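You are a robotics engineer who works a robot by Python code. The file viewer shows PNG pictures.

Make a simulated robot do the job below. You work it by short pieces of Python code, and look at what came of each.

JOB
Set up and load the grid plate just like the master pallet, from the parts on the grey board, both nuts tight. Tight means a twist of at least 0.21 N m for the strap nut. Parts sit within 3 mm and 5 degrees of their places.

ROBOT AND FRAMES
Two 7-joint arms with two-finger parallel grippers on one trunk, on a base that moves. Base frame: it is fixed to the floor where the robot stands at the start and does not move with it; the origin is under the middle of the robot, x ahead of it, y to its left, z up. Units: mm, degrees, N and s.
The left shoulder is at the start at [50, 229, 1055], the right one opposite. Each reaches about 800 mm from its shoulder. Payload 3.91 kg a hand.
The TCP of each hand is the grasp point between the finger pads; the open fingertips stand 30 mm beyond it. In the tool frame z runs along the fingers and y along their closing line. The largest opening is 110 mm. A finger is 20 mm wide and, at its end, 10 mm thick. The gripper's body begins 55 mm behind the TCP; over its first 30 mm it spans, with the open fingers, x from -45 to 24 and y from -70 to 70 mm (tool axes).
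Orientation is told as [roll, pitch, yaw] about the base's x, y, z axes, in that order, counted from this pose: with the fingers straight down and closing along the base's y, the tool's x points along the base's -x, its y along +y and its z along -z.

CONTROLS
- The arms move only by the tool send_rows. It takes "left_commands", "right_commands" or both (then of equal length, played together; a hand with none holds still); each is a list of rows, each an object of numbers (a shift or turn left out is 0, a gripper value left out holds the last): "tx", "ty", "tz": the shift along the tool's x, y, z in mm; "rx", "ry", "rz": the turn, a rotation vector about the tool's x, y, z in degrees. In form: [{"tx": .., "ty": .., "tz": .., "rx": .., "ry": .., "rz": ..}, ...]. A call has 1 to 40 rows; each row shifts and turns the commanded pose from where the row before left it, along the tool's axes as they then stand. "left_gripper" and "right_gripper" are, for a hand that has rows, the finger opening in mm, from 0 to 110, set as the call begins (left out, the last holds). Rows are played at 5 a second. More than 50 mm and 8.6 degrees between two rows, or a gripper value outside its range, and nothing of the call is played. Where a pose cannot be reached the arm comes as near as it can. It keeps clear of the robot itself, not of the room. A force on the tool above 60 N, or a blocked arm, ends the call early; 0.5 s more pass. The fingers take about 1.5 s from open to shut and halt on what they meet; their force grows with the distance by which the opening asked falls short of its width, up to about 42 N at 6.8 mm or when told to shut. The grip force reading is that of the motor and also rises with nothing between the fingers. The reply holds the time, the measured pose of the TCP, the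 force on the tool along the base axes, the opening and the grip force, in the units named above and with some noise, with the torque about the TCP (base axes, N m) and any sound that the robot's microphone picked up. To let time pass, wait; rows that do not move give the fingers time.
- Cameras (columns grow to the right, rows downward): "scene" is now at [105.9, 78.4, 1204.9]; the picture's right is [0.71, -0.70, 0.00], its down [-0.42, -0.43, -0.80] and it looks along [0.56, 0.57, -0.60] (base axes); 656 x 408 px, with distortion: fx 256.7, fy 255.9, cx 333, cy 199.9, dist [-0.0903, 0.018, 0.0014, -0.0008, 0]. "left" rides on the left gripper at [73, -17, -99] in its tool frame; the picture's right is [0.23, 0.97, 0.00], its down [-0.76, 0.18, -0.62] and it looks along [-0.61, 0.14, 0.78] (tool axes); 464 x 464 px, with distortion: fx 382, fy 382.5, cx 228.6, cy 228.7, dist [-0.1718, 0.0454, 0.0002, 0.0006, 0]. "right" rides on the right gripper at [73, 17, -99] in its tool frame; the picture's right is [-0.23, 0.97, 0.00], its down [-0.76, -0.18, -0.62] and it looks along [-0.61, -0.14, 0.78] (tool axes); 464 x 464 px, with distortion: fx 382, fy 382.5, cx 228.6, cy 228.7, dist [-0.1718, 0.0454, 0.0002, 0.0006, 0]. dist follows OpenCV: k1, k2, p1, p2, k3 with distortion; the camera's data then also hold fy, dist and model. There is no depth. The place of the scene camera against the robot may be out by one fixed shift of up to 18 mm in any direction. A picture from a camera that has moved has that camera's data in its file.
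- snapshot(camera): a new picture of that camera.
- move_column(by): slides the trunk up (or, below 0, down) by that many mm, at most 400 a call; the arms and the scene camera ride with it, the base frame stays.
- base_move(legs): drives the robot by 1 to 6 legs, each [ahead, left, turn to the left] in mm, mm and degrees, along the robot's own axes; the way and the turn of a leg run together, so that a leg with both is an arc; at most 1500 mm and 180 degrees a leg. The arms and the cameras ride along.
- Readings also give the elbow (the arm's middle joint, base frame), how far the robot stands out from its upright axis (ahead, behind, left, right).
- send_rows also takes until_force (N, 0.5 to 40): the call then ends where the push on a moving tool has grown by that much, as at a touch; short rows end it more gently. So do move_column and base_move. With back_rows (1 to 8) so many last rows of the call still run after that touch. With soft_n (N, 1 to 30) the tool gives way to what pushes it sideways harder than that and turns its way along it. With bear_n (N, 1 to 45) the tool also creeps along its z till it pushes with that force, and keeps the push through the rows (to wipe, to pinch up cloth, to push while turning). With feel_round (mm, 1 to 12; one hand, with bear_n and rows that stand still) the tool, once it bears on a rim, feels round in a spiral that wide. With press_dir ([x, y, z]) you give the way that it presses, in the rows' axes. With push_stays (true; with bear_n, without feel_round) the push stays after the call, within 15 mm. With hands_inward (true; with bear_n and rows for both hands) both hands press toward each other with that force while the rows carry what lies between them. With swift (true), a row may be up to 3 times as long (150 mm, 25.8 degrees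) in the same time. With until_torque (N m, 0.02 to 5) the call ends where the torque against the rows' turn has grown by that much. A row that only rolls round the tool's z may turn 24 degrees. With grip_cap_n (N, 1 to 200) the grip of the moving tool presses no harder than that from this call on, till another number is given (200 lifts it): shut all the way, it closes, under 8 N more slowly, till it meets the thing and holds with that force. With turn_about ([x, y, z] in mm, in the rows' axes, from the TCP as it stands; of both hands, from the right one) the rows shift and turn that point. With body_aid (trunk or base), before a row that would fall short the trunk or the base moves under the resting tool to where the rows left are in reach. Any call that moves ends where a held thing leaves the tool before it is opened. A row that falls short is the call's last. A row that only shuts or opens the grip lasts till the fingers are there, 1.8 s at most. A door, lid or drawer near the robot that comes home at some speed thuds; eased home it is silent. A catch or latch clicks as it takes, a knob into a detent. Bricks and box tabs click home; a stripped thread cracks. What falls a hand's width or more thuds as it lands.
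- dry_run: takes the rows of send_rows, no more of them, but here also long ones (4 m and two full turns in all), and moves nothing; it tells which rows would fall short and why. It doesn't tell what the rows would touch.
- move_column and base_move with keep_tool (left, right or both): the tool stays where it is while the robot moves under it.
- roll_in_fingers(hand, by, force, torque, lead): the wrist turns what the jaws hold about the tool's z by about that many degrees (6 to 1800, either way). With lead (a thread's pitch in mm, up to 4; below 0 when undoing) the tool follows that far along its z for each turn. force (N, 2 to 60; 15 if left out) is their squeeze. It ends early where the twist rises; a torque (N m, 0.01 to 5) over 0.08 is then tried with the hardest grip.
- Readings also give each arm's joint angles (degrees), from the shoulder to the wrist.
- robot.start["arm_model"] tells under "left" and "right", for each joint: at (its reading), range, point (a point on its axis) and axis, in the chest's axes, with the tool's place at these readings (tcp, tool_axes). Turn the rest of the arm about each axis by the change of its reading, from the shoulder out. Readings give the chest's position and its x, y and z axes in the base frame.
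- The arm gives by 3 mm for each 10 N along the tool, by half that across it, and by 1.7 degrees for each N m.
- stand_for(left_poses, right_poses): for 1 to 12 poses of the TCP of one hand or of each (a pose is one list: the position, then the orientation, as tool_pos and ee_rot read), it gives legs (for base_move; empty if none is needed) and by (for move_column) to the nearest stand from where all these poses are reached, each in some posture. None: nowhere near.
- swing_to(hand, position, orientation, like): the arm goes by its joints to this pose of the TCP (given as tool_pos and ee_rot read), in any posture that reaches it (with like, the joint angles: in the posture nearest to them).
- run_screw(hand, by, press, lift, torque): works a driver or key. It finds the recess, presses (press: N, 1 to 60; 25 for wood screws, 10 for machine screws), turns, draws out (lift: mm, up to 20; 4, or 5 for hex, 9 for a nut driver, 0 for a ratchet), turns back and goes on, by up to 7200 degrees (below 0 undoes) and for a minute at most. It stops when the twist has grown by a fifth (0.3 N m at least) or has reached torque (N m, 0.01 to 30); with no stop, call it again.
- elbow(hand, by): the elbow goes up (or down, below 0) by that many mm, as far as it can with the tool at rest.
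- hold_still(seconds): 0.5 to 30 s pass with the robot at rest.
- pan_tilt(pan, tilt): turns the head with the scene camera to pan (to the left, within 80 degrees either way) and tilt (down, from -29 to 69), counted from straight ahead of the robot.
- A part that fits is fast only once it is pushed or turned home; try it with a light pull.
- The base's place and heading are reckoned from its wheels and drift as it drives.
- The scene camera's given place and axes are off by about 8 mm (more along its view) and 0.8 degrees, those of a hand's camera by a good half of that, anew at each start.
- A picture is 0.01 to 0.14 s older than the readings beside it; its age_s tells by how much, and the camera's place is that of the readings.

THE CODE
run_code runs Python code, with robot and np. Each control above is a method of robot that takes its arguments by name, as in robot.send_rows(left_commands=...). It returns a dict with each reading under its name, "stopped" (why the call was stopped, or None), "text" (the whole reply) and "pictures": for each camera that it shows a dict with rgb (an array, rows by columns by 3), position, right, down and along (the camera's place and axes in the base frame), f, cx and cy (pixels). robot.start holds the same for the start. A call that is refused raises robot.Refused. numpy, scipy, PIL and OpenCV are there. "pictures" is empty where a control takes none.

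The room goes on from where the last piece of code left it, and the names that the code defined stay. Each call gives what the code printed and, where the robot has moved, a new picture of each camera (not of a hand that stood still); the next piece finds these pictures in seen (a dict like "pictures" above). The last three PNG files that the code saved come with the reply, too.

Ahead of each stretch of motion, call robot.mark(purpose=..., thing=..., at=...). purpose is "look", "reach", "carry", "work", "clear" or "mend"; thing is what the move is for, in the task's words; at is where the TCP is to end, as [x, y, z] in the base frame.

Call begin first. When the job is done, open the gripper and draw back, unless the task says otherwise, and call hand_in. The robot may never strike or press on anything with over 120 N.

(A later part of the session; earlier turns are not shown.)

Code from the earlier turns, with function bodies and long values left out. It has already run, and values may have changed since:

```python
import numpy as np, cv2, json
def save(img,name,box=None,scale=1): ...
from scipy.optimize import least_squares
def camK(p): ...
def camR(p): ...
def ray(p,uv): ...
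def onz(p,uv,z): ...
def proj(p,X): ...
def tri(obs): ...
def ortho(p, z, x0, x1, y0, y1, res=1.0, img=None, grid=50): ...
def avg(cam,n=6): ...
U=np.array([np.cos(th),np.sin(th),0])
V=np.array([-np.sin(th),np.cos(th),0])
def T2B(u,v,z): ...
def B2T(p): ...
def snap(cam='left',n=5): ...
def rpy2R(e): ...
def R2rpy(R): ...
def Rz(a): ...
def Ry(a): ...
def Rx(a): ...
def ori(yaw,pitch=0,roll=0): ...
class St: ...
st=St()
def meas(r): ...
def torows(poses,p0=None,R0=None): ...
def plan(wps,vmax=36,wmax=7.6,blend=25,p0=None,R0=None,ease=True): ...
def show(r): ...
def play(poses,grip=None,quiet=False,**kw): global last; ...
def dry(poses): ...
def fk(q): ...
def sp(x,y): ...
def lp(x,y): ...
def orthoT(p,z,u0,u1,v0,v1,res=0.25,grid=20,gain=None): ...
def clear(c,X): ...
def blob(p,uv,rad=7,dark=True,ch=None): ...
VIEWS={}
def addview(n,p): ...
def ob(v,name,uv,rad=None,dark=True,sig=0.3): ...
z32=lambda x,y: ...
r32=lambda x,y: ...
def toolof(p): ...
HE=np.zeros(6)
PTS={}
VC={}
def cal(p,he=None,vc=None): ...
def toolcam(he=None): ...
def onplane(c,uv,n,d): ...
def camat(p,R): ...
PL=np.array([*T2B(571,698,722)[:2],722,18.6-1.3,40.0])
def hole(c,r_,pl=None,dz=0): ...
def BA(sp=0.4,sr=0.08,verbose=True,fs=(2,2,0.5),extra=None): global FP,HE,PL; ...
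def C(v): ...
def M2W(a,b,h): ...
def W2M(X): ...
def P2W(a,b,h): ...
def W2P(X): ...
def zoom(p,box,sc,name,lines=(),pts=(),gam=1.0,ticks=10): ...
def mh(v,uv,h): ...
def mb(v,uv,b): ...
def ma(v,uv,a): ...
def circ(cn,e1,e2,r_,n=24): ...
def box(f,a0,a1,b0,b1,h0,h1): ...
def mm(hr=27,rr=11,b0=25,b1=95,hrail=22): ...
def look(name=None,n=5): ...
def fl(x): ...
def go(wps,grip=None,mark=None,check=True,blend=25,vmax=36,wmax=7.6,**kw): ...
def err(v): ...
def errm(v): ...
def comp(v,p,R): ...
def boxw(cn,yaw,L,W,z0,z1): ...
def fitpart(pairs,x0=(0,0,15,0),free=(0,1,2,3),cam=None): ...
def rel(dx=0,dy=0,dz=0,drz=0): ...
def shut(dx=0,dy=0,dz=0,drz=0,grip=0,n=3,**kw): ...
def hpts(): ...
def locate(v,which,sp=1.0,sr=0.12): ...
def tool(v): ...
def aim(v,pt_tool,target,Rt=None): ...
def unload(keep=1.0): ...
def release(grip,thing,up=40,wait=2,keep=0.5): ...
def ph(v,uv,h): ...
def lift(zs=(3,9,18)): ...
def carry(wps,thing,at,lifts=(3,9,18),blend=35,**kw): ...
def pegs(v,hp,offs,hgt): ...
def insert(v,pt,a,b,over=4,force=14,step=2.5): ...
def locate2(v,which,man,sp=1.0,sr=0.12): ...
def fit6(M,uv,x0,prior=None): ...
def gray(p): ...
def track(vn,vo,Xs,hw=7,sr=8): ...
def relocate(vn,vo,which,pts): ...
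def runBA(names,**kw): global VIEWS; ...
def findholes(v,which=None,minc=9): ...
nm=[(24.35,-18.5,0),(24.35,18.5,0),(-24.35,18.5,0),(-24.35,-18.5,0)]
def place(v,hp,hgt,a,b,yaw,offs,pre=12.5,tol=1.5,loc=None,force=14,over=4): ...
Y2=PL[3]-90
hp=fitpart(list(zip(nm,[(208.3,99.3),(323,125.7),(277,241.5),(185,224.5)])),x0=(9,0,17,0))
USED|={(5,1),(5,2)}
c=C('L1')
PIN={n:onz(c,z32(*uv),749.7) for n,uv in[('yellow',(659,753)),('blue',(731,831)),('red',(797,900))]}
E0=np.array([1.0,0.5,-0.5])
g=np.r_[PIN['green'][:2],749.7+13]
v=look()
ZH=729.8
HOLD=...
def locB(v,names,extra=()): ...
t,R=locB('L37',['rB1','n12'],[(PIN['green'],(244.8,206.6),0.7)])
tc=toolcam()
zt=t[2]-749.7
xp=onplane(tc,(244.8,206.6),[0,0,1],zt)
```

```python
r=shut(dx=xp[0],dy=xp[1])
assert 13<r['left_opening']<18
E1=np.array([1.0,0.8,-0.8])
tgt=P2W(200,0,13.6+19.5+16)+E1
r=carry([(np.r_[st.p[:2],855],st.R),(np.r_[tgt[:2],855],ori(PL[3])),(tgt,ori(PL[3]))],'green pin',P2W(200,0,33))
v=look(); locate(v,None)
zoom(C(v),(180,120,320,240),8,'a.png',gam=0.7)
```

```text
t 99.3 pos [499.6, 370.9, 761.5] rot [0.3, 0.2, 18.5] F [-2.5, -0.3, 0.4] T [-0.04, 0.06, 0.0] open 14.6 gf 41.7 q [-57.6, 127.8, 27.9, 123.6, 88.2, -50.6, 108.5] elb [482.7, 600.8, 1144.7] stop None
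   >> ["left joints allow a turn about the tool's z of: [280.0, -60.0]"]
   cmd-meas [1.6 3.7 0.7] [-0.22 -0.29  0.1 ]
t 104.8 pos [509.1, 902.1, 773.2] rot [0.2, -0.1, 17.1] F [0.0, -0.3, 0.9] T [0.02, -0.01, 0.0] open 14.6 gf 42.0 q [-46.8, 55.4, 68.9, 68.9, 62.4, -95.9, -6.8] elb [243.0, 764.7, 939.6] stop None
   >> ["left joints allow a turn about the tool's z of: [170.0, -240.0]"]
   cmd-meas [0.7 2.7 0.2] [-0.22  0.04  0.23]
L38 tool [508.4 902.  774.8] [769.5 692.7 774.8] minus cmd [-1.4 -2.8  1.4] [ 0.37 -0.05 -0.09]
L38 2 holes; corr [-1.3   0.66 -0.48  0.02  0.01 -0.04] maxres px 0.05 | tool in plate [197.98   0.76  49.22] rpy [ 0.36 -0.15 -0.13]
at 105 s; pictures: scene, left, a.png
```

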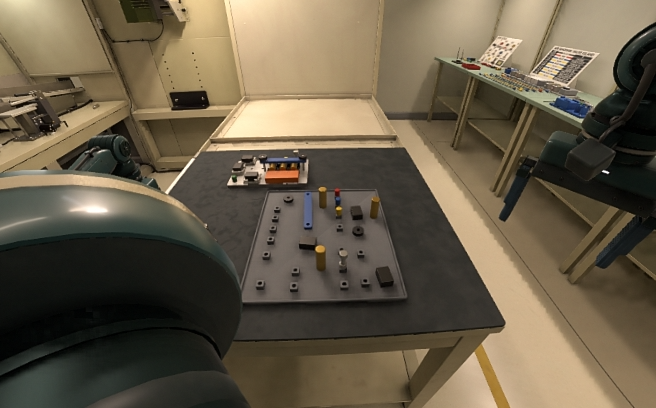

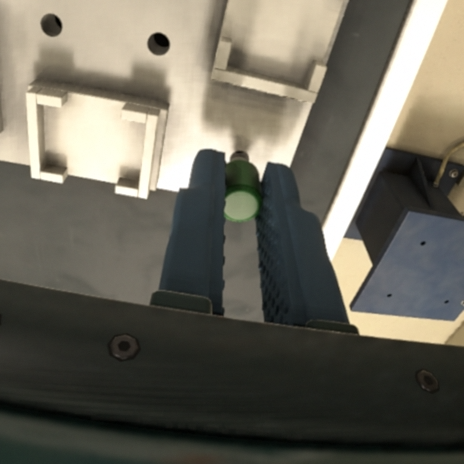

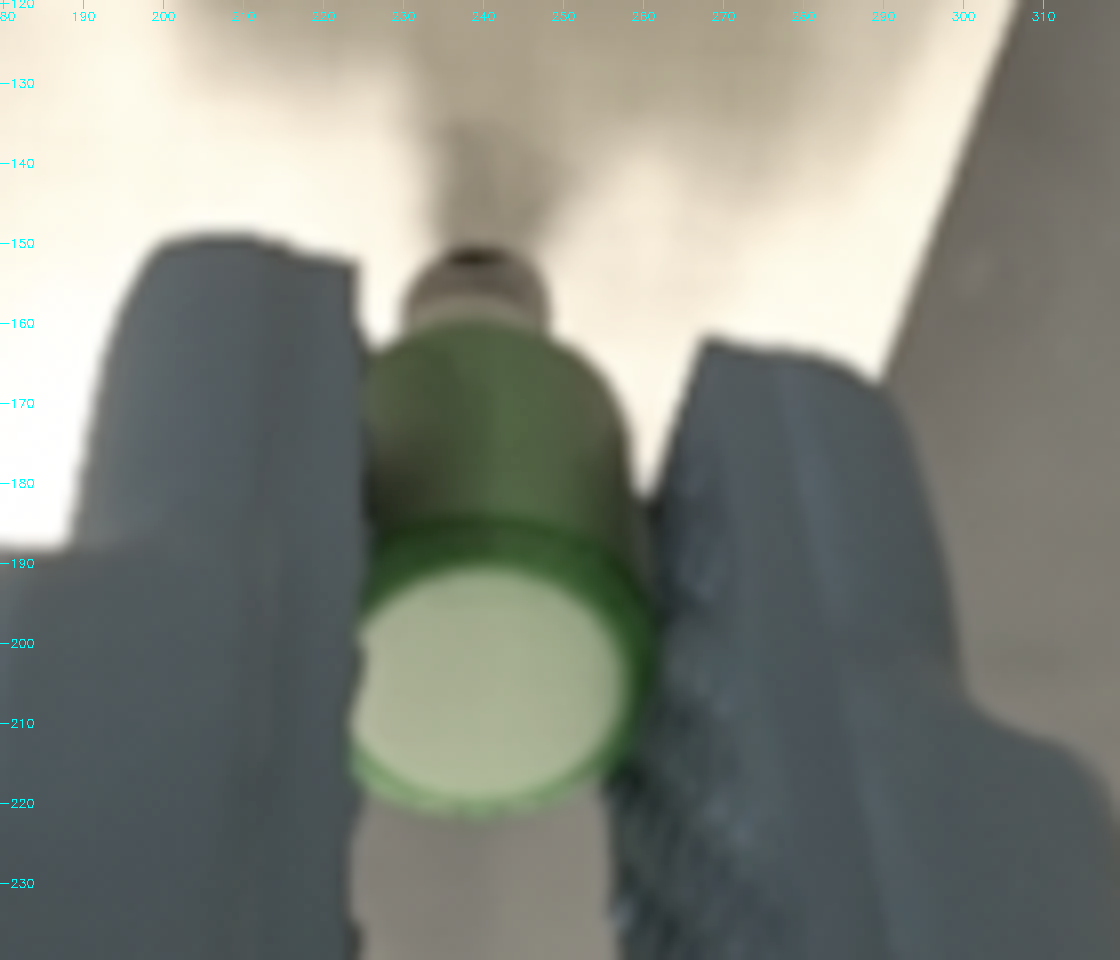

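```python
tc=toolcam(); xp=onplane(tc,(240.2,205),[0,0,1],13.4); print(xp,onplane(tc,(240.2,205),[0,1,0],0))
print(proj(C('L38'),hole(5,0)))
hp=np.array([xp[0],0,13.4,0])
NP_=[(164.35,18.5,14.5),(164.35,-18.5,14.5),(181.5,84.35,14.5),(218.5,84.35,14.5),(218.5,35.65,14.5),(181.5,35.65,14.5)]
def mkloc(v0,pts):
    return lambda v:relocate(v,v0,None,pts)
v,pg=place('L38',hp,19.5,200,0,PL[3],[(0,0)],loc=mkloc('L38',NP_))
```

```text
[-1.28 -0.06 13.4 ] [-1.48  0.   13.7 ]
[239.22 158.59]
pegs [199.36   0.56  16.33]
L39 tool [508.5 904.5 770.6] [770.5 695.1 770.6] minus cmd [-1.7 -1.2  1. ] [ 0.2  -0.34  0.23]
L39 0 holes; corr [-0.81 -0.38 -0.31  0.04  0.03  0.03] res px [-0.7  0.1  0.4 -0.1  0.1 -0.1  0.1 -0.1  0.1  0.1 -0.   0.1] | tool in plate [199.01  -0.5   45.19] rpy [-0.22 -0.21  0.4 ]
pegs [200.41  -0.39  12.3 ]
t 106.9 pos [509.1, 904.1, 758.0] rot [-0.2, 0.1, 17.6] F [-3.7, -1.8, 8.4] T [-0.07, 0.16, 0.0] open 14.6 gf 42.1 q [-44.9, 55.5, 66.1, 66.1, 62.4, -93.8, -7.6] elb [248.0, 759.9, 935.2] stop None
   >> ["left joints allow a turn about the tool's z of: [160.0, -230.0]"]
   cmd-meas [ 0.9  1.1 -4.7] [-0.16  0.01 -0.14]
L40 tool [508.  904.7 758.6] [770.  695.5 758.6] minus cmd [-2.  -0.5  5.3] [ 0.3  -0.12  0.33]
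L40 0 holes; corr [-0.22 -0.45 -0.31  0.02  0.01 -0.01] res px [ 0.  -0.1  0.1  0.1 -0.1 -0. ] | tool in plate [199.08  -0.6   33.21] rpy [-0.09 -0.04  0.46]
pegs [200.39  -0.56   0.31]
at 107 s; pictures: scene, left
```

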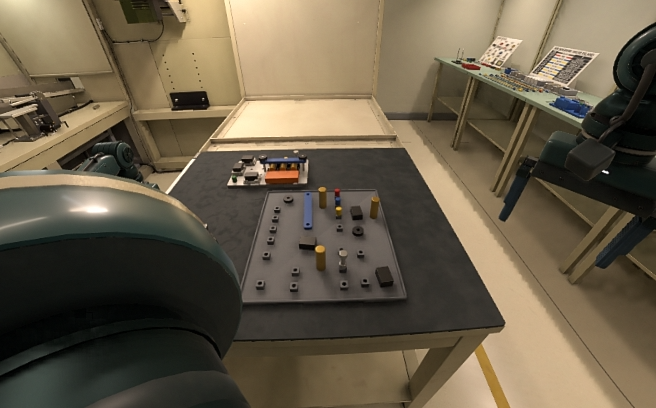

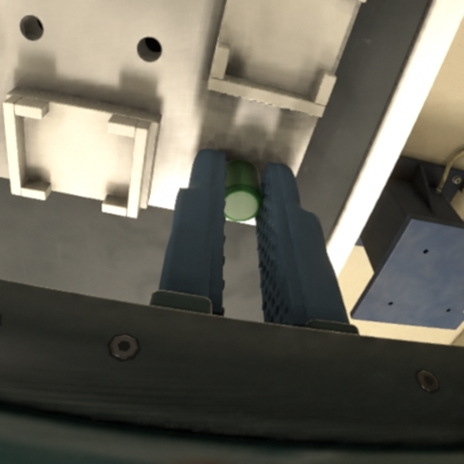

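```python
USED|={(5,0)}
r=release(30,'green pin',up=35)
v=look(); locate(v,None)
zoom(C(v),(150,60,350,220),4,'b.png',lines=[circ(P2W(200,0,19.3),U,V,6.2)])
E0=np.array([1.0,0.5,-0.5])
g=np.r_[PIN['red'][:2],749.7+13]
r=go([(st.p+[0,0,45],st.R),(g+E0+[0,0,76],ori(18.6)),(g+E0+[0,0,22],ori(18.6)),(g+E0,ori(18.6))],grip=30,blend=25,mark=('reach','red pin',g))
v=look()
zoom(C(v),(180,120,320,240),8,'a.png')
```

```text
t 109.2 pos [510.0, 903.2, 792.1] rot [-0.3, 0.1, 17.6] F [-0.2, 0.0, 0.2] T [-0.01, -0.02, 0.02] open 30.4 gf 0.0 q [-49.5, 57.2, 72.3, 68.6, 64.4, -98.1, -6.2] elb [247.1, 768.5, 950.8] stop None
   >> ["left joints allow a turn about the tool's z of: [160.0, -190.0]"]
   cmd-meas [-0.   2.   0.4] [-0.07  0.04 -0.14]
L41 tool [509.  904.6 794. ] [771. 695. 794.] minus cmd [-0.9 -0.6  1.5] [ 0.13 -0.03  0.32]
L41 1 holes; corr [-0.37  0.38 -0.1   0.01  0.01 -0.01] maxres px 0.025 | tool in plate [200.18  -1.02  68.81] rpy [-0.23  0.09  0.45]
t 114.5 pos [795.3, 471.1, 759.1] rot [-0.4, 0.0, 18.6] F [0.3, 0.7, 0.4] T [-0.02, -0.02, -0.02] open 30.4 gf 0.0 q [60.9, 38.7, -31.3, 36.9, 45.8, -92.8, 32.6] elb [498.2, 529.1, 948.6] stop None
   >> ["left joints allow a turn about the tool's z of: [210.0, -140.0]"]
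   cmd-meas [-0.2  2.8  3.1] [ 0.38  0.13 -0.  ]
L42 tool [793.4 473.  762.6] [902.8 195.2 762.6] minus cmd [-1.7 -1.   0.4] [-0.15 -0.14  0.14]
at 114 s; pictures: scene, left, b.png, a.png
```

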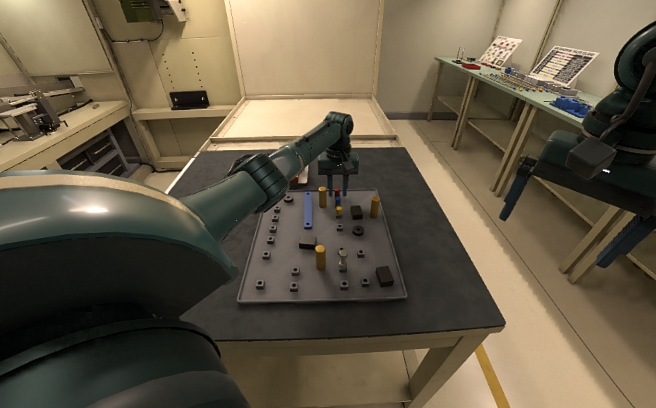

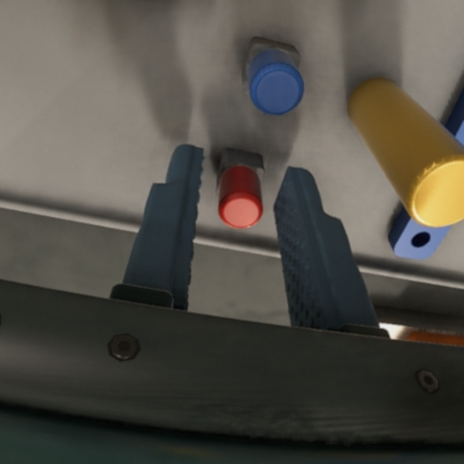

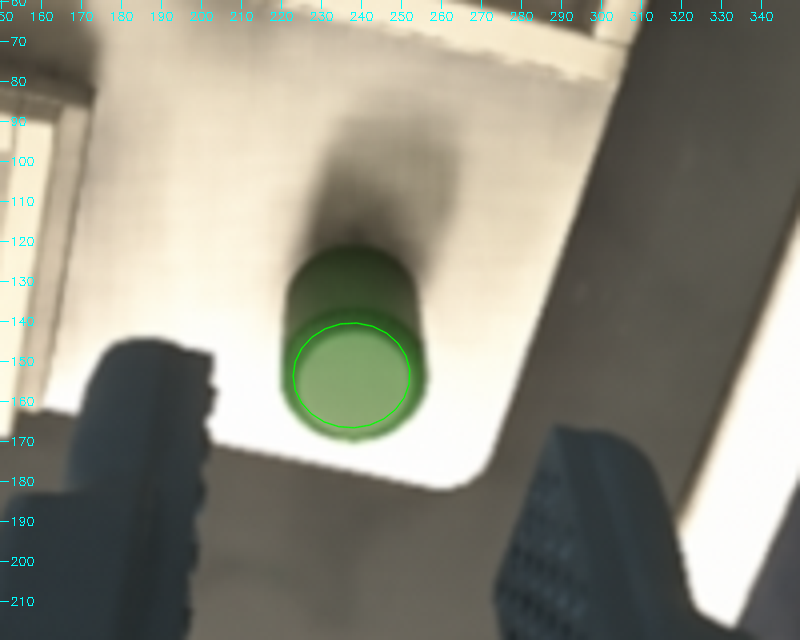

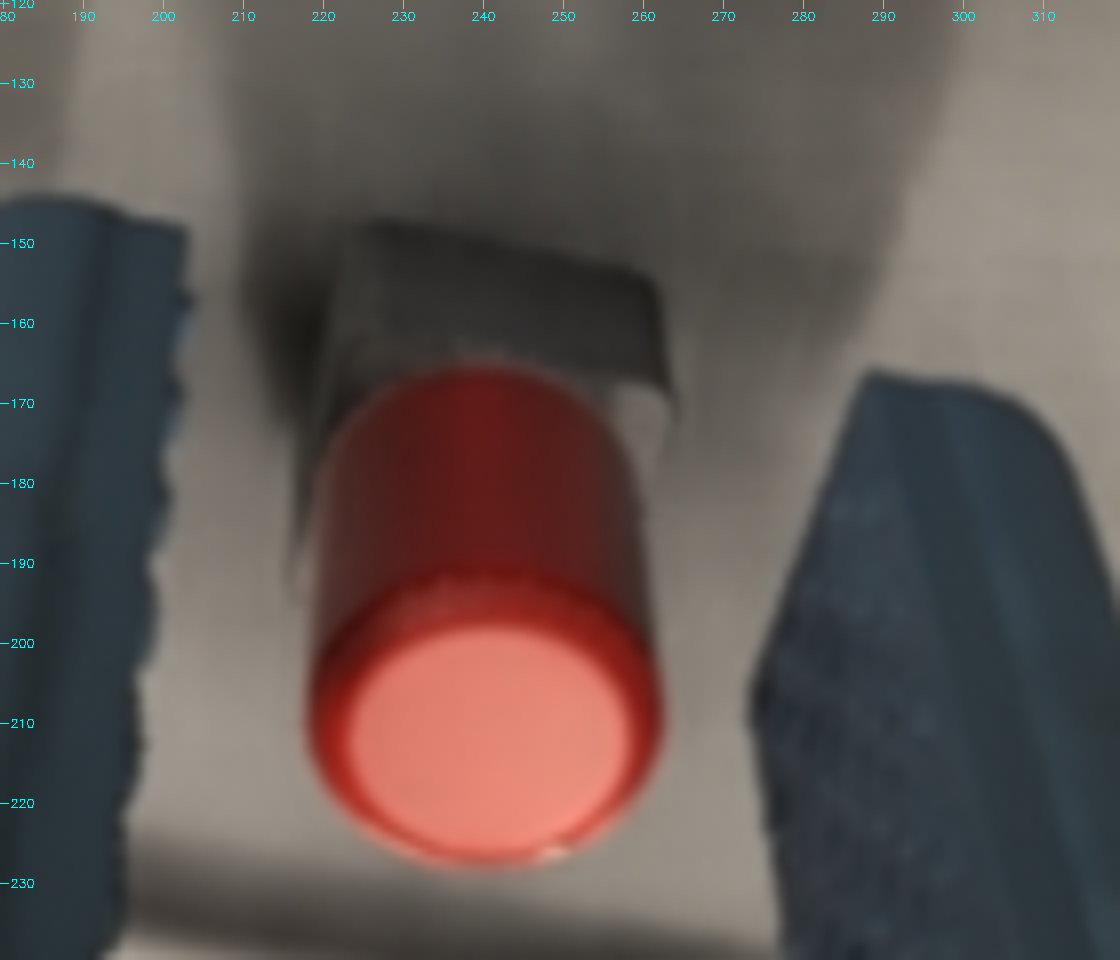

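```python
xp=onplane(tc,(240.7,212),[0,0,1],12.8); print(xp, onplane(tc,(240,164.5),[0,0,1],12.8+19.5))
r=shut(dx=xp[0],dy=xp[1])
assert 13<r['left_opening']<18
E1=np.array([1.2,0.5,-0.8])
tgt=P2W(120,120,13+19.5+16)+E1
r=carry([(np.r_[st.p[:2],842],st.R),(np.r_[tgt[:2],842],ori(PL[3])),(tgt,ori(PL[3]))],'red pin',P2W(120,120,33),blend=22)
v=look(); locate(v,None)
zoom(C(v),(180,120,320,240),8,'a.png',gam=0.7)
```

```text
[-3.75  0.73 12.8 ] [ 4.32 -1.1  32.3 ]
t 115.1 pos [799.0, 473.0, 761.7] rot [0.2, 0.0, 18.7] F [0.3, 0.7, -0.6] T [0.02, 0.0, -0.03] open 14.4 gf 42.2 q [62.7, 37.8, -31.9, 33.8, 45.0, -92.2, 31.3] elb [503.3, 525.9, 956.2] stop None
   >> ["left joints allow a turn about the tool's z of: [200.0, -150.0]"]
   cmd-meas [-0.5  2.8  0.5] [-0.19 -0.06 -0.1 ]
t 119.6 pos [468.2, 763.2, 774.0] rot [0.0, -0.3, 17.6] F [-1.0, 1.2, 0.5] T [0.02, 0.03, -0.01] open 14.4 gf 42.0 q [32.1, 124.2, -85.4, 107.0, 114.2, -39.7, 19.2] elb [265.6, 753.4, 1188.3] stop None
   >> ["left joints allow a turn about the tool's z of: [190.0, -190.0]"]
   cmd-meas [ 1.2  2.9 -1.2] [-0.09  0.29 -0.27]
L43 tool [467.  764.  774.9] [686.3 575.1 774.9] minus cmd [-2.3 -2.1  2.1] [ 0.17 -0.24  0.44]
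L43 3 holes; corr [ 0.34  0.47 -0.51 -0.02  0.   -0.02] maxres px 0.05 | tool in plate [118.91 120.88  49.27] rpy [ 0.08 -0.27  0.42]
at 120 s; pictures: scene, left, a.png
```

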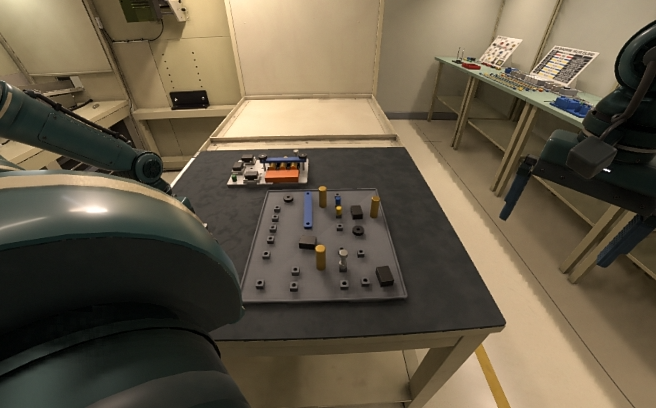

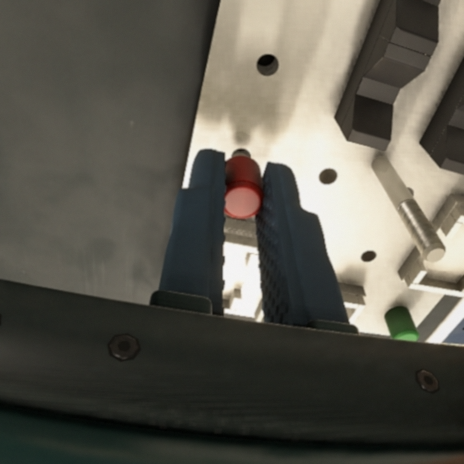

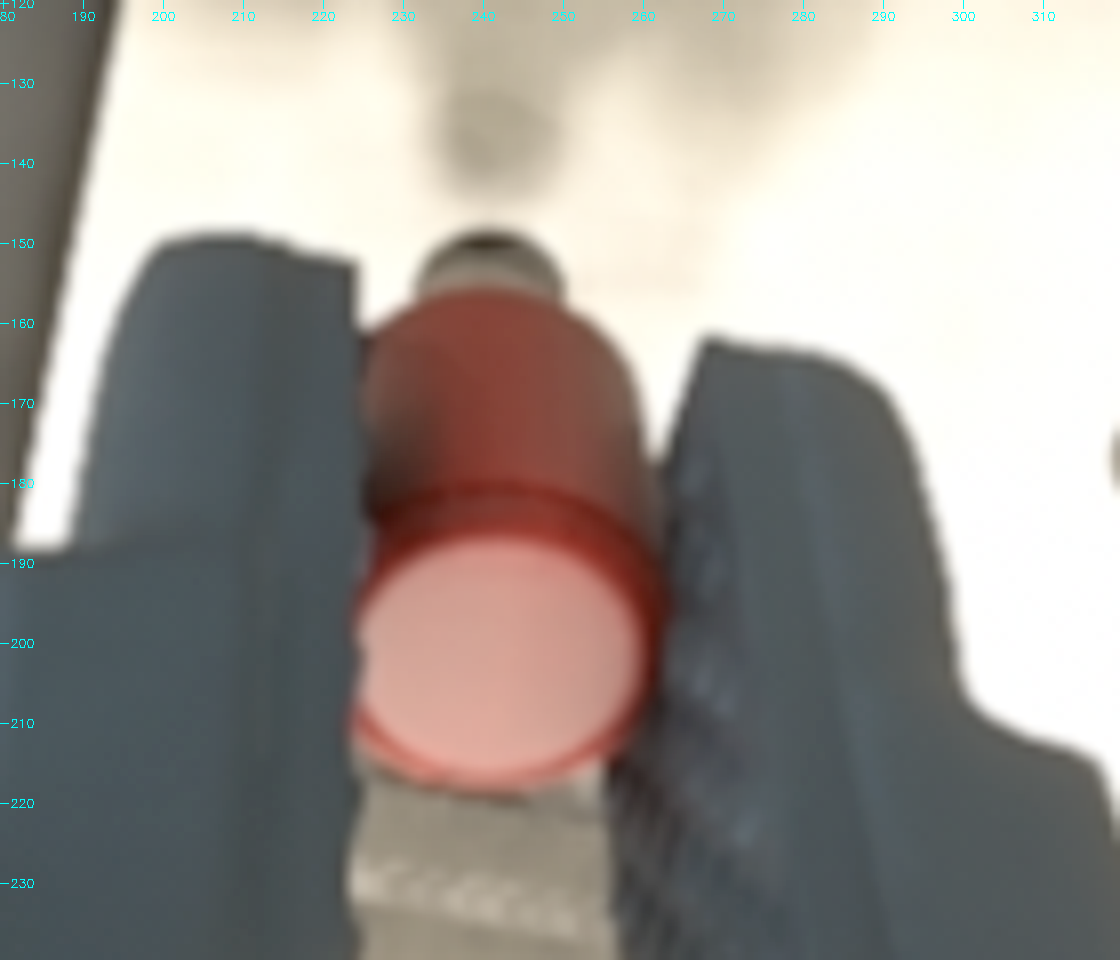

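```python
def locate2(v,which,man,sp=1.0,sr=0.12):
    hs=findholes(v,None if which=='auto' else which) if which else []; p=VIEWS[v]
    X=np.array([hole(a,b) for a,b,_ in hs]+[P2W(*m[0]) for m in man]); uv=np.array([h[2] for h in hs]+[m[1] for m in man]); sg=np.array([0.25]*len(hs)+[m[2] if len(m)>2 else 0.7 for m in man])[:,None]
    o=least_squares(lambda x:np.r_[((proj(cal(p,HE,x),X)-uv)/sg).ravel(),x[:3]/sp,x[3:]/sr],np.zeros(6),loss='soft_l1',f_scale=2)
    VC[v]=o.x; t,R=tool(v); p['pts']=(X,uv)
    print(v,len(hs),'holes',len(man),'pts; corr',o.x.round(2),'maxres px',np.abs(o.fun[:-6].reshape(-1,2)*sg).max().round(1),'| tool in plate',W2P(t).round(2),'rpy',(R2rpy(R)-[0,0,PL[3]]).round(2))
    return t,R
def mkloc(v0,pts): return lambda v:relocate(v,v0,'auto',pts)
xp=onplane(tc,(241.6,201.3),[0,0,1],12.7); print(xp,onplane(tc,(241.6,201.3),[0,1,0],0))
hp=np.array([xp[0],0,12.7,0])
v,pg=place('L43',hp,19.5,120,120,PL[3],[(0,0)],loc=mkloc('L43',[(93.8,88,22),(93.8,72,22),(108,60,60)]))
```

```text
[ 0.8  -0.09 12.7 ] [ 0.49  0.   13.18]
pegs [118.26 120.85  17.07]
L44 tool [468.9 765.5 770.8] [688.6 575.9 770.8] minus cmd [-2.  -2.   2.6] [0.2  0.07 0.29]
L44 3 holes 3 pts; corr [ 0.49  1.52 -0.68 -0.02 -0.05  0.05] maxres px 0.2 | tool in plate [121.59 119.03  45.  ] rpy [ 0.1   0.23 -0.08]
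pegs [120.66 118.98  12.8 ]
t 122.0 pos [470.5, 765.8, 756.7] rot [0.1, 0.2, 17.0] F [-1.5, -1.7, 11.5] T [-0.01, 0.08, 0.01] open 14.4 gf 42.0 q [31.8, 121.2, -86.8, 104.9, 113.6, -38.5, 18.9] elb [278.4, 752.9, 1176.3] stop None
   >> ["left joints allow a turn about the tool's z of: [190.0, -190.0]"]
   cmd-meas [ 0.1  0.5 -5.3] [-0.19  0.01 -0.09]
L45 tool [470.1 765.9 758.5] [689.8 575.9 758.5] minus cmd [-0.4 -0.5  7.1] [ 0.22 -0.12  0.32]
L45 3 holes 2 pts; corr [-0.83  0.43 -0.97 -0.03 -0.04  0.04] maxres px 0.7 | tool in plate [121.27 119.67  32.44] rpy [ 0.05  0.05 -0.06]
pegs [120.44 119.64   0.24]
at 122 s; pictures: scene, left
```

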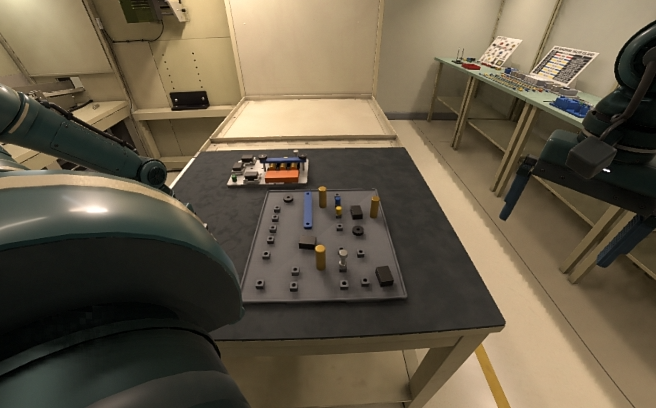

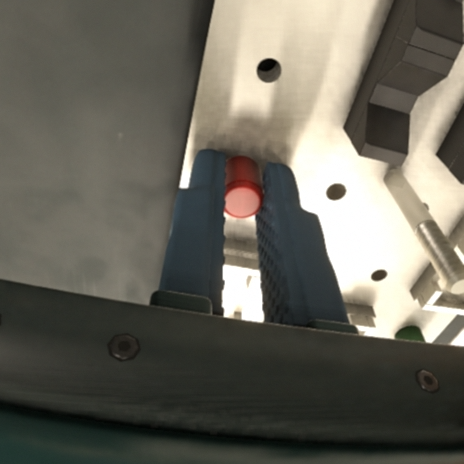

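```python
USED|={(3,3)}
c=C('L1'); B2=np.array([B2T(onz(c,z32(*uv),737)) for uv in[(553,750),(623,808),(573,846),(500,787)]]); print(B2)
r=release(28,'red pin',up=35)
v=look(); locate(v,None)
zoom(C(v),(150,60,350,220),4,'b.png',lines=[circ(P2W(120,120,19.3),U,V,6.2)])
assert B2[:,1].max()<165
E0=np.array([1.2,1.0,-1.0])
g=T2B(818,194.5,749.7+13)
r=go([(st.p+[0,0,45],st.R),(g+E0+[0,0,76],ori(18.6)),(g+E0+[0,0,22],ori(18.6)),(g+E0,ori(18.6))],grip=28,blend=25,mark=('reach','yellow pin',g))
v=look()
zoom(C(v),(180,120,320,240),8,'a.png')
```

```text
[[801.88 157.78 737.  ]
 [837.84 161.65 737.  ]
 [842.48 133.98 737.  ]
 [804.33 130.39 737.  ]]
t 124.4 pos [472.5, 766.3, 792.5] rot [0.0, 0.2, 17.2] F [0.0, -0.2, -0.2] T [0.05, 0.0, 0.04] open 28.3 gf 0.0 q [33.0, 126.1, -83.5, 106.8, 115.8, -43.5, 17.3] elb [261.3, 747.7, 1194.4] stop None
   >> ["left joints allow a turn about the tool's z of: [190.0, -190.0]"]
   cmd-meas [-1.9  0.  -1.3] [-0.1   0.04 -0.29]
L46 tool [470.4 765.5 793.5] [690.  575.5 793.5] minus cmd [-0.1 -0.9  2.3] [0.22 0.08 0.34]
L46 3 holes; corr [-0.13  0.82 -0.51 -0.01  0.01 -0.01] maxres px 0.05 | tool in plate [122.26 119.96  67.87] rpy [ 0.16  0.29 -0.09]
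t 128.1 pos [714.8, 446.2, 762.2] rot [0.2, 0.1, 18.3] F [-0.3, -0.7, -0.5] T [0.0, -0.05, -0.03] open 28.3 gf 0.0 q [45.2, 50.7, -34.5, 72.8, 59.2, -97.9, 53.7] elb [461.7, 603.4, 921.1] stop None
   >> ["left joints allow a turn about the tool's z of: [230.0, -140.0]"]
   cmd-meas [-0.4  0.  -0.5] [-0.16 -0.16  0.3 ]
L47 tool [714.4 446.8 763.3] [819.6 195.6 763.3] minus cmd [-0.   0.5  1.6] [ 0.23  0.15 -0.16]
at 128 s; pictures: scene, left, b.png, a.png
```

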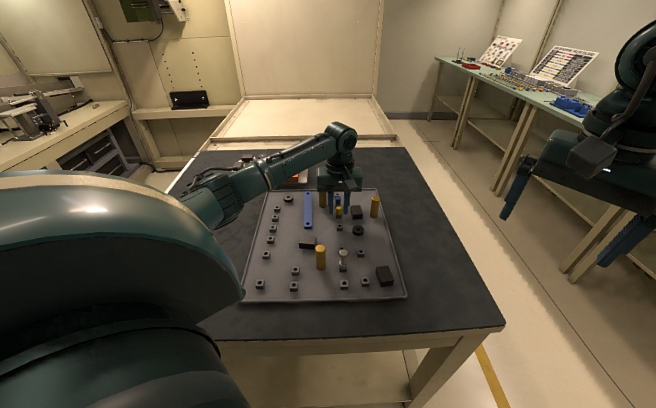

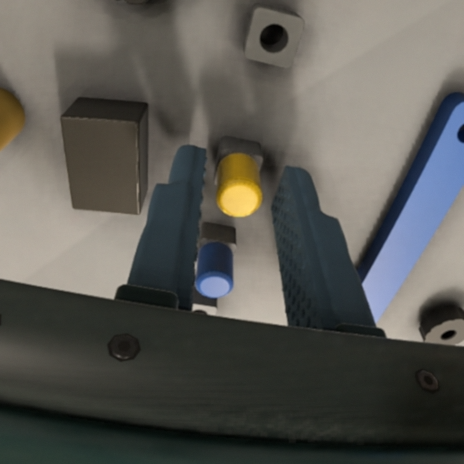

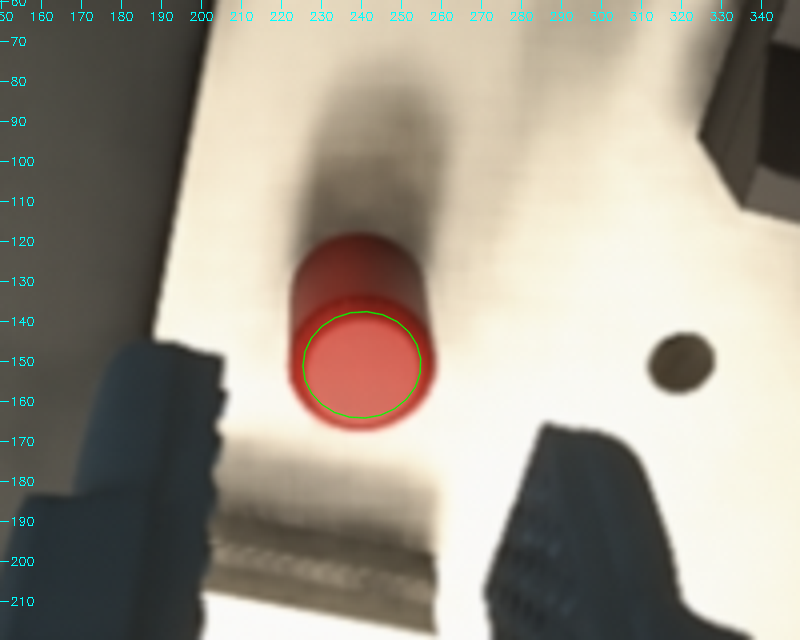

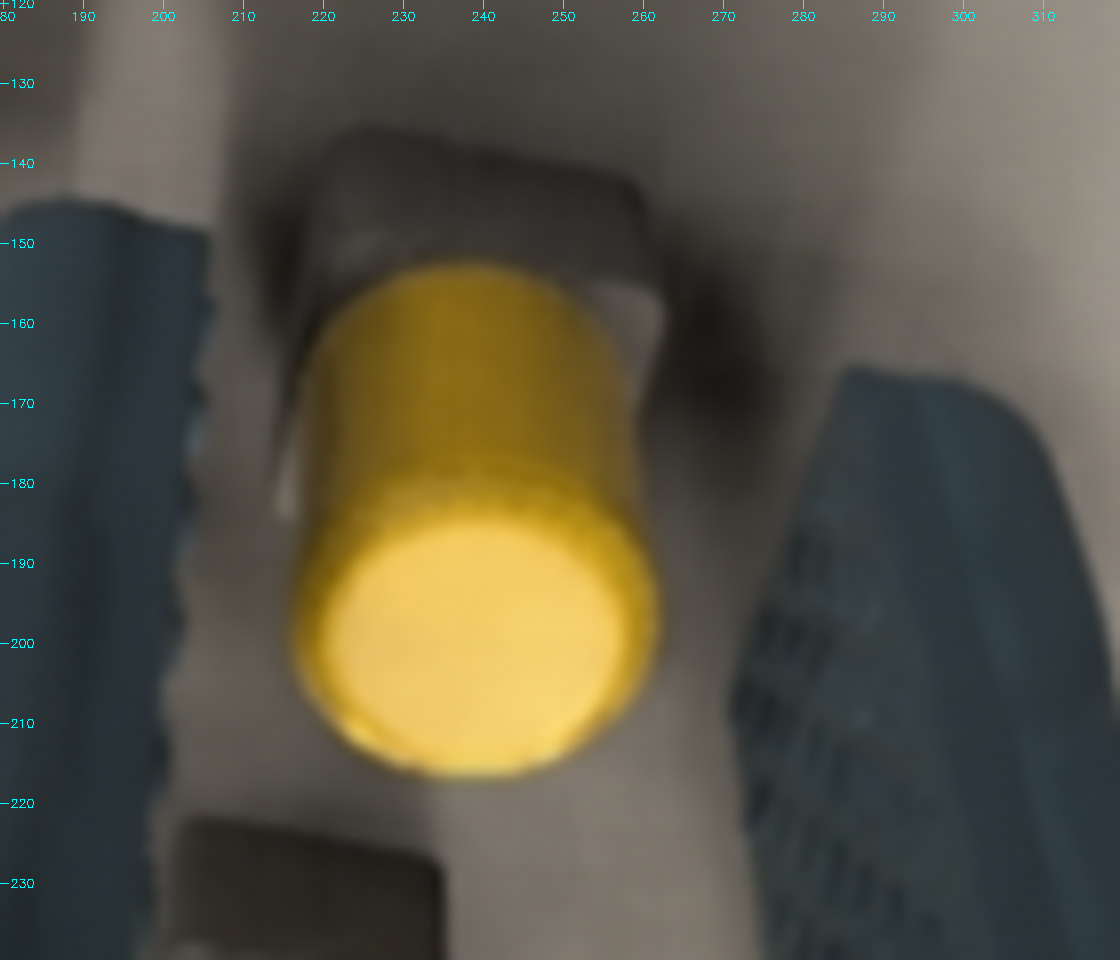

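```python
xp=onplane(tc,(238.8,199.8),[0,0,1],13.0); print(xp)
r=shut(dx=xp[0],dy=xp[1])
assert 13<r['left_opening']<18
E1=np.array([1.2,1.0,-1.2])
tgt=P2W(40,120,13+19.5+16)+E1
r=carry([(np.r_[st.p[:2],842],st.R),(np.r_[tgt[:2],835],ori(PL[3])),(tgt,ori(PL[3]))],'yellow pin',P2W(40,120,33),blend=22)
v=look(); locate(v,None)
zoom(C(v),(180,120,320,240),8,'a.png',gam=0.7)
```

```text
[ 0.99 -1.13 13.  ]
t 128.7 pos [713.9, 444.4, 761.4] rot [0.2, 0.1, 18.8] F [0.3, -0.7, -0.2] T [0.02, 0.03, 0.02] open 14.5 gf 42.1 q [45.2, 50.6, -34.4, 73.1, 59.1, -98.0, 54.5] elb [461.7, 603.4, 921.1] stop None
   >> ["left joints allow a turn about the tool's z of: [230.0, -140.0]"]
   cmd-meas [-0.   0.5  0.3] [-0.16 -0.16 -0.2 ]
t 133.2 pos [391.9, 742.8, 772.1] rot [0.1, 0.1, 17.4] F [-0.6, 0.4, 0.3] T [-0.01, 0.0, 0.0] open 14.5 gf 41.7 q [38.7, 133.2, -97.0, 121.3, 102.5, -34.5, 25.4] elb [220.3, 748.3, 1208.1] stop None
   >> ["left joints allow a turn about the tool's z of: [200.0, -190.0]"]
   cmd-meas [ 1.1 -0.   0.3] [-0.07 -0.13 -0.07]
L48 tool [391.2 743.6 773.4] [607.9 580.  773.4] minus cmd [-1.8  0.9  1. ] [ 0.2  -0.01  0.13]
L48 1 holes; corr [-0.75 -0.11 -0.15 -0.    0.01 -0.  ] maxres px 0.025 | tool in plate [ 39.2  117.9   48.19] rpy [ 0.19 -0.06  0.13]
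at 133 s; pictures: scene, left, a.png
```

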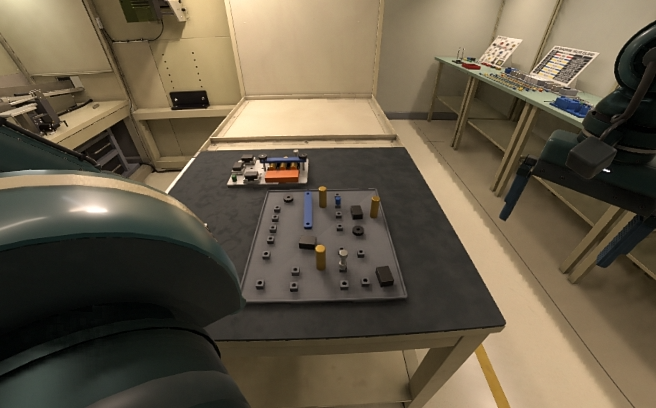

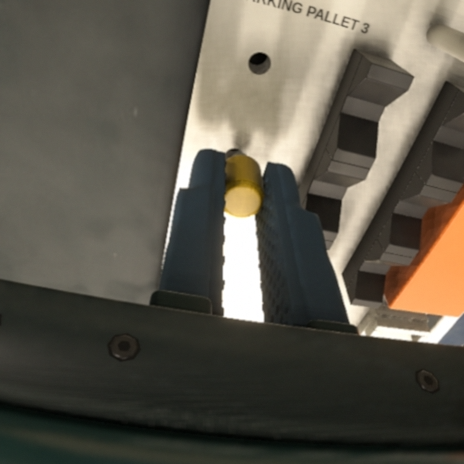

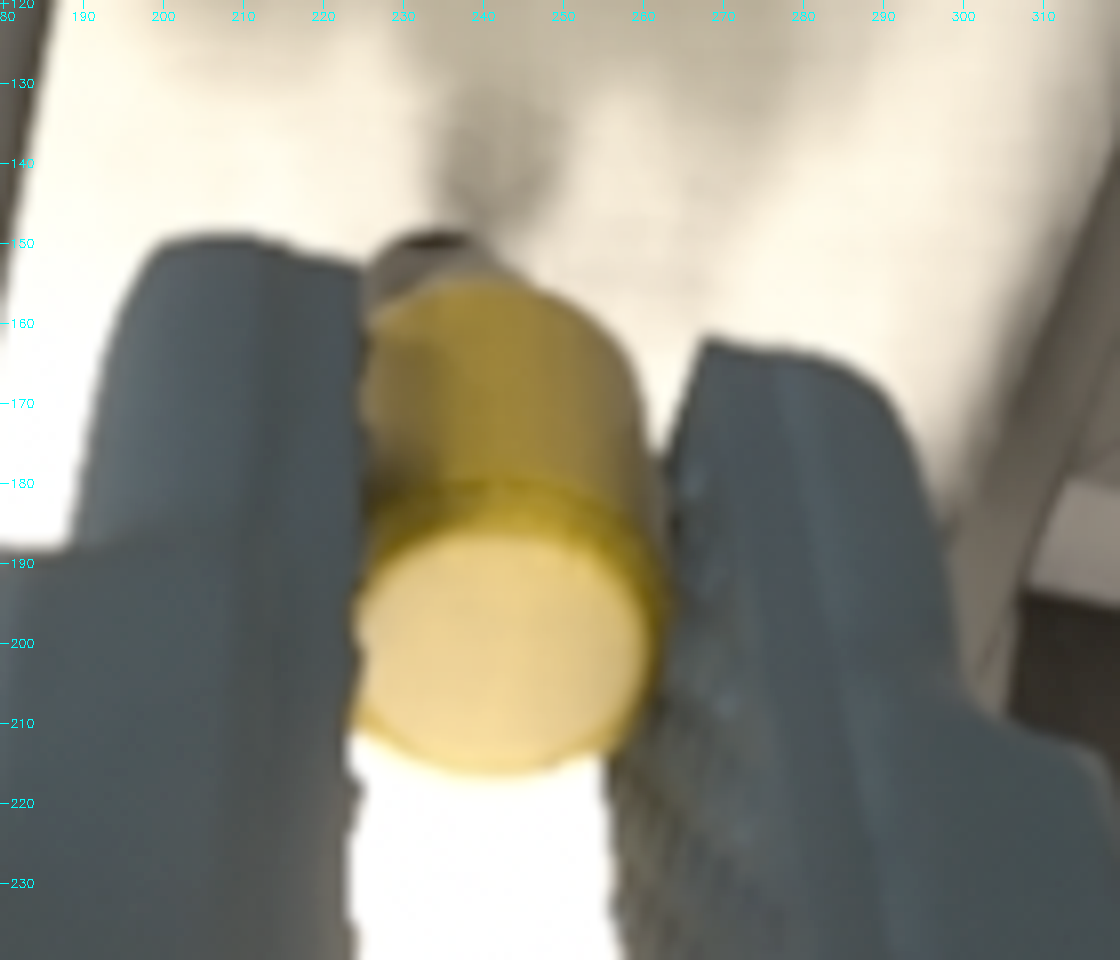

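```python
xp=onplane(tc,(241.8,200.4),[0,0,1],12.6); print(xp,onplane(tc,(241.8,200.4),[0,1,0],0))
hp=np.array([xp[0],0,12.6,0])
print(proj(C('L48'),hole(1,3)))
locate2('L48','auto',[((40,120,0),(233.5,156.5),0.6)])
v,pg=place('L48',hp,19.5,40,120,PL[3],[(0,0)],loc=mkloc('L48',[(-13.7,88,22),(-13.7,72,22),(93.7,25.5,21),(-28,60,0),(16.5,88,22)]))
```

```text
[ 1.24 -0.13 12.6 ] [ 0.79  0.   13.3 ]
[233.64 156.14]
L48 1 holes 1 pts; corr [-0.71 -0.05 -0.44 -0.    0.01  0.  ] maxres px 0.2 | tool in plate [ 39.26 117.85  47.89] rpy [ 0.19 -0.06  0.13]
pegs [ 38.05 117.75  15.79]
L49 tool [394.8 740.9 769.5] [610.4 576.2 769.5] minus cmd [-0.8 -0.5  0.4] [0.38 0.02 0.2 ]
L49 1 holes 5 pts; corr [-0.75  0.41 -0.74 -0.05 -0.04 -0.  ] maxres px 0.6 | tool in plate [ 41.96 121.14  43.66] rpy [ 0.12 -0.06  0.07]
pegs [ 40.75 121.07  11.55]
t 135.4 pos [394.8, 741.7, 755.7] rot [0.1, 0.1, 17.4] F [-1.6, 0.1, 9.8] T [-0.03, 0.05, 0.02] open 14.5 gf 42.5 q [37.9, 130.1, -98.1, 120.2, 100.2, -32.2, 27.9] elb [231.5, 753.2, 1202.2] stop None
   >> ["left joints allow a turn about the tool's z of: [200.0, -190.0]"]
   cmd-meas [-0.3  0.4 -2.1] [-0.26 -0.13 -0.2 ]
L50 tool [393.  741.3 757.2] [608.9 577.3 757.2] minus cmd [-1.5 -0.8  3.6] [0.43 0.07 0.19]
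L50 0 holes 4 pts; corr [-0.1   0.47  0.61  0.   -0.02  0.  ] maxres px 0.2 | tool in plate [ 41.05 120.3   32.69] rpy [ 0.24 -0.02  0.06]
pegs [ 39.82 120.17   0.59]
at 135 s; pictures: scene, left
```

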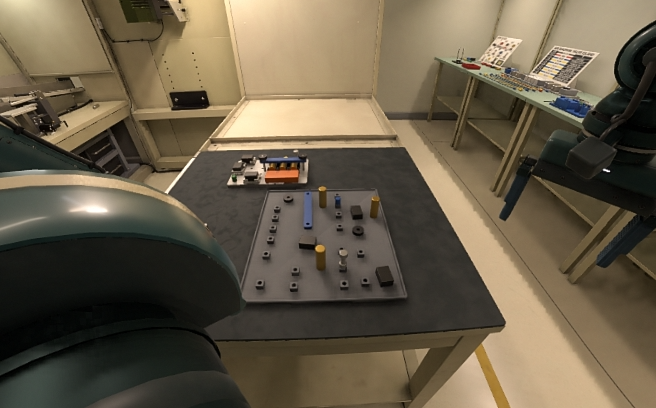

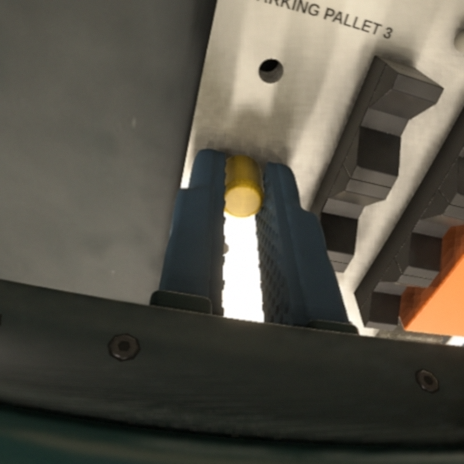

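```python
USED|={(1,3)}
r=release(29,'yellow pin',up=35)
v=look(); locate(v,None)
zoom(C(v),(150,60,350,220),4,'b.png',lines=[circ(P2W(40,120,19.3),U,V,6.2)])
E0=np.array([1.8,0.8,-0.7])
g=T2B(636.1,193.6,763.2)
r=go([(st.p+[0,0,50],st.R),(g+E0+[0,0,85],ori(18.6)),(g+E0+[0,0,22],ori(18.6)),(g+E0,ori(18.6))],grip=29,blend=25,mark=('reach','tall steel pin',g))
v=look()
zoom(C(v),(180,130,320,290),7,'a.png',gam=0.8)
```

```text
t 138.1 pos [395.3, 739.8, 789.9] rot [0.1, 0.2, 17.3] F [-0.3, -0.3, -0.5] T [0.04, 0.04, 0.02] open 29.6 gf 0.0 q [38.7, 135.8, -94.3, 122.5, 104.8, -37.2, 24.0] elb [207.2, 740.7, 1217.2] stop None
   >> ["left joints allow a turn about the tool's z of: [200.0, -190.0]"]
   cmd-meas [-0.8  2.3  0.3] [-0.23 -0.22 -0.1 ]
L51 tool [392.8 740.1 791.3] [608.3 576.2 791.3] minus cmd [-1.7 -2.   1.1] [0.27 0.12 0.22]
L51 2 holes; corr [-0.05  0.55 -0.77  0.01  0.01  0.04] maxres px 0.075 | tool in plate [ 40.56 121.35  65.45] rpy [0.11 0.09 0.13]
t 142.3 pos [542.5, 384.5, 761.9] rot [0.3, 0.0, 18.5] F [0.7, 0.2, -0.1] T [0.0, -0.01, 0.02] open 29.6 gf 0.1 q [25.4, 56.0, -30.6, 115.8, 61.9, -102.3, 86.4] elb [415.3, 652.3, 898.0] stop None
   >> ["left joints allow a turn about the tool's z of: [260.0, -90.0]"]
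   cmd-meas [0.4 2.7 0.6] [-0.28 -0.1   0.1 ]
L52 tool [541.8 386.2 763.3] [636.6 193.2 763.3] minus cmd [-1.2 -1.   0.8] [0.35 0.01 0.01]
at 142 s; pictures: scene, left, b.png, a.png
```

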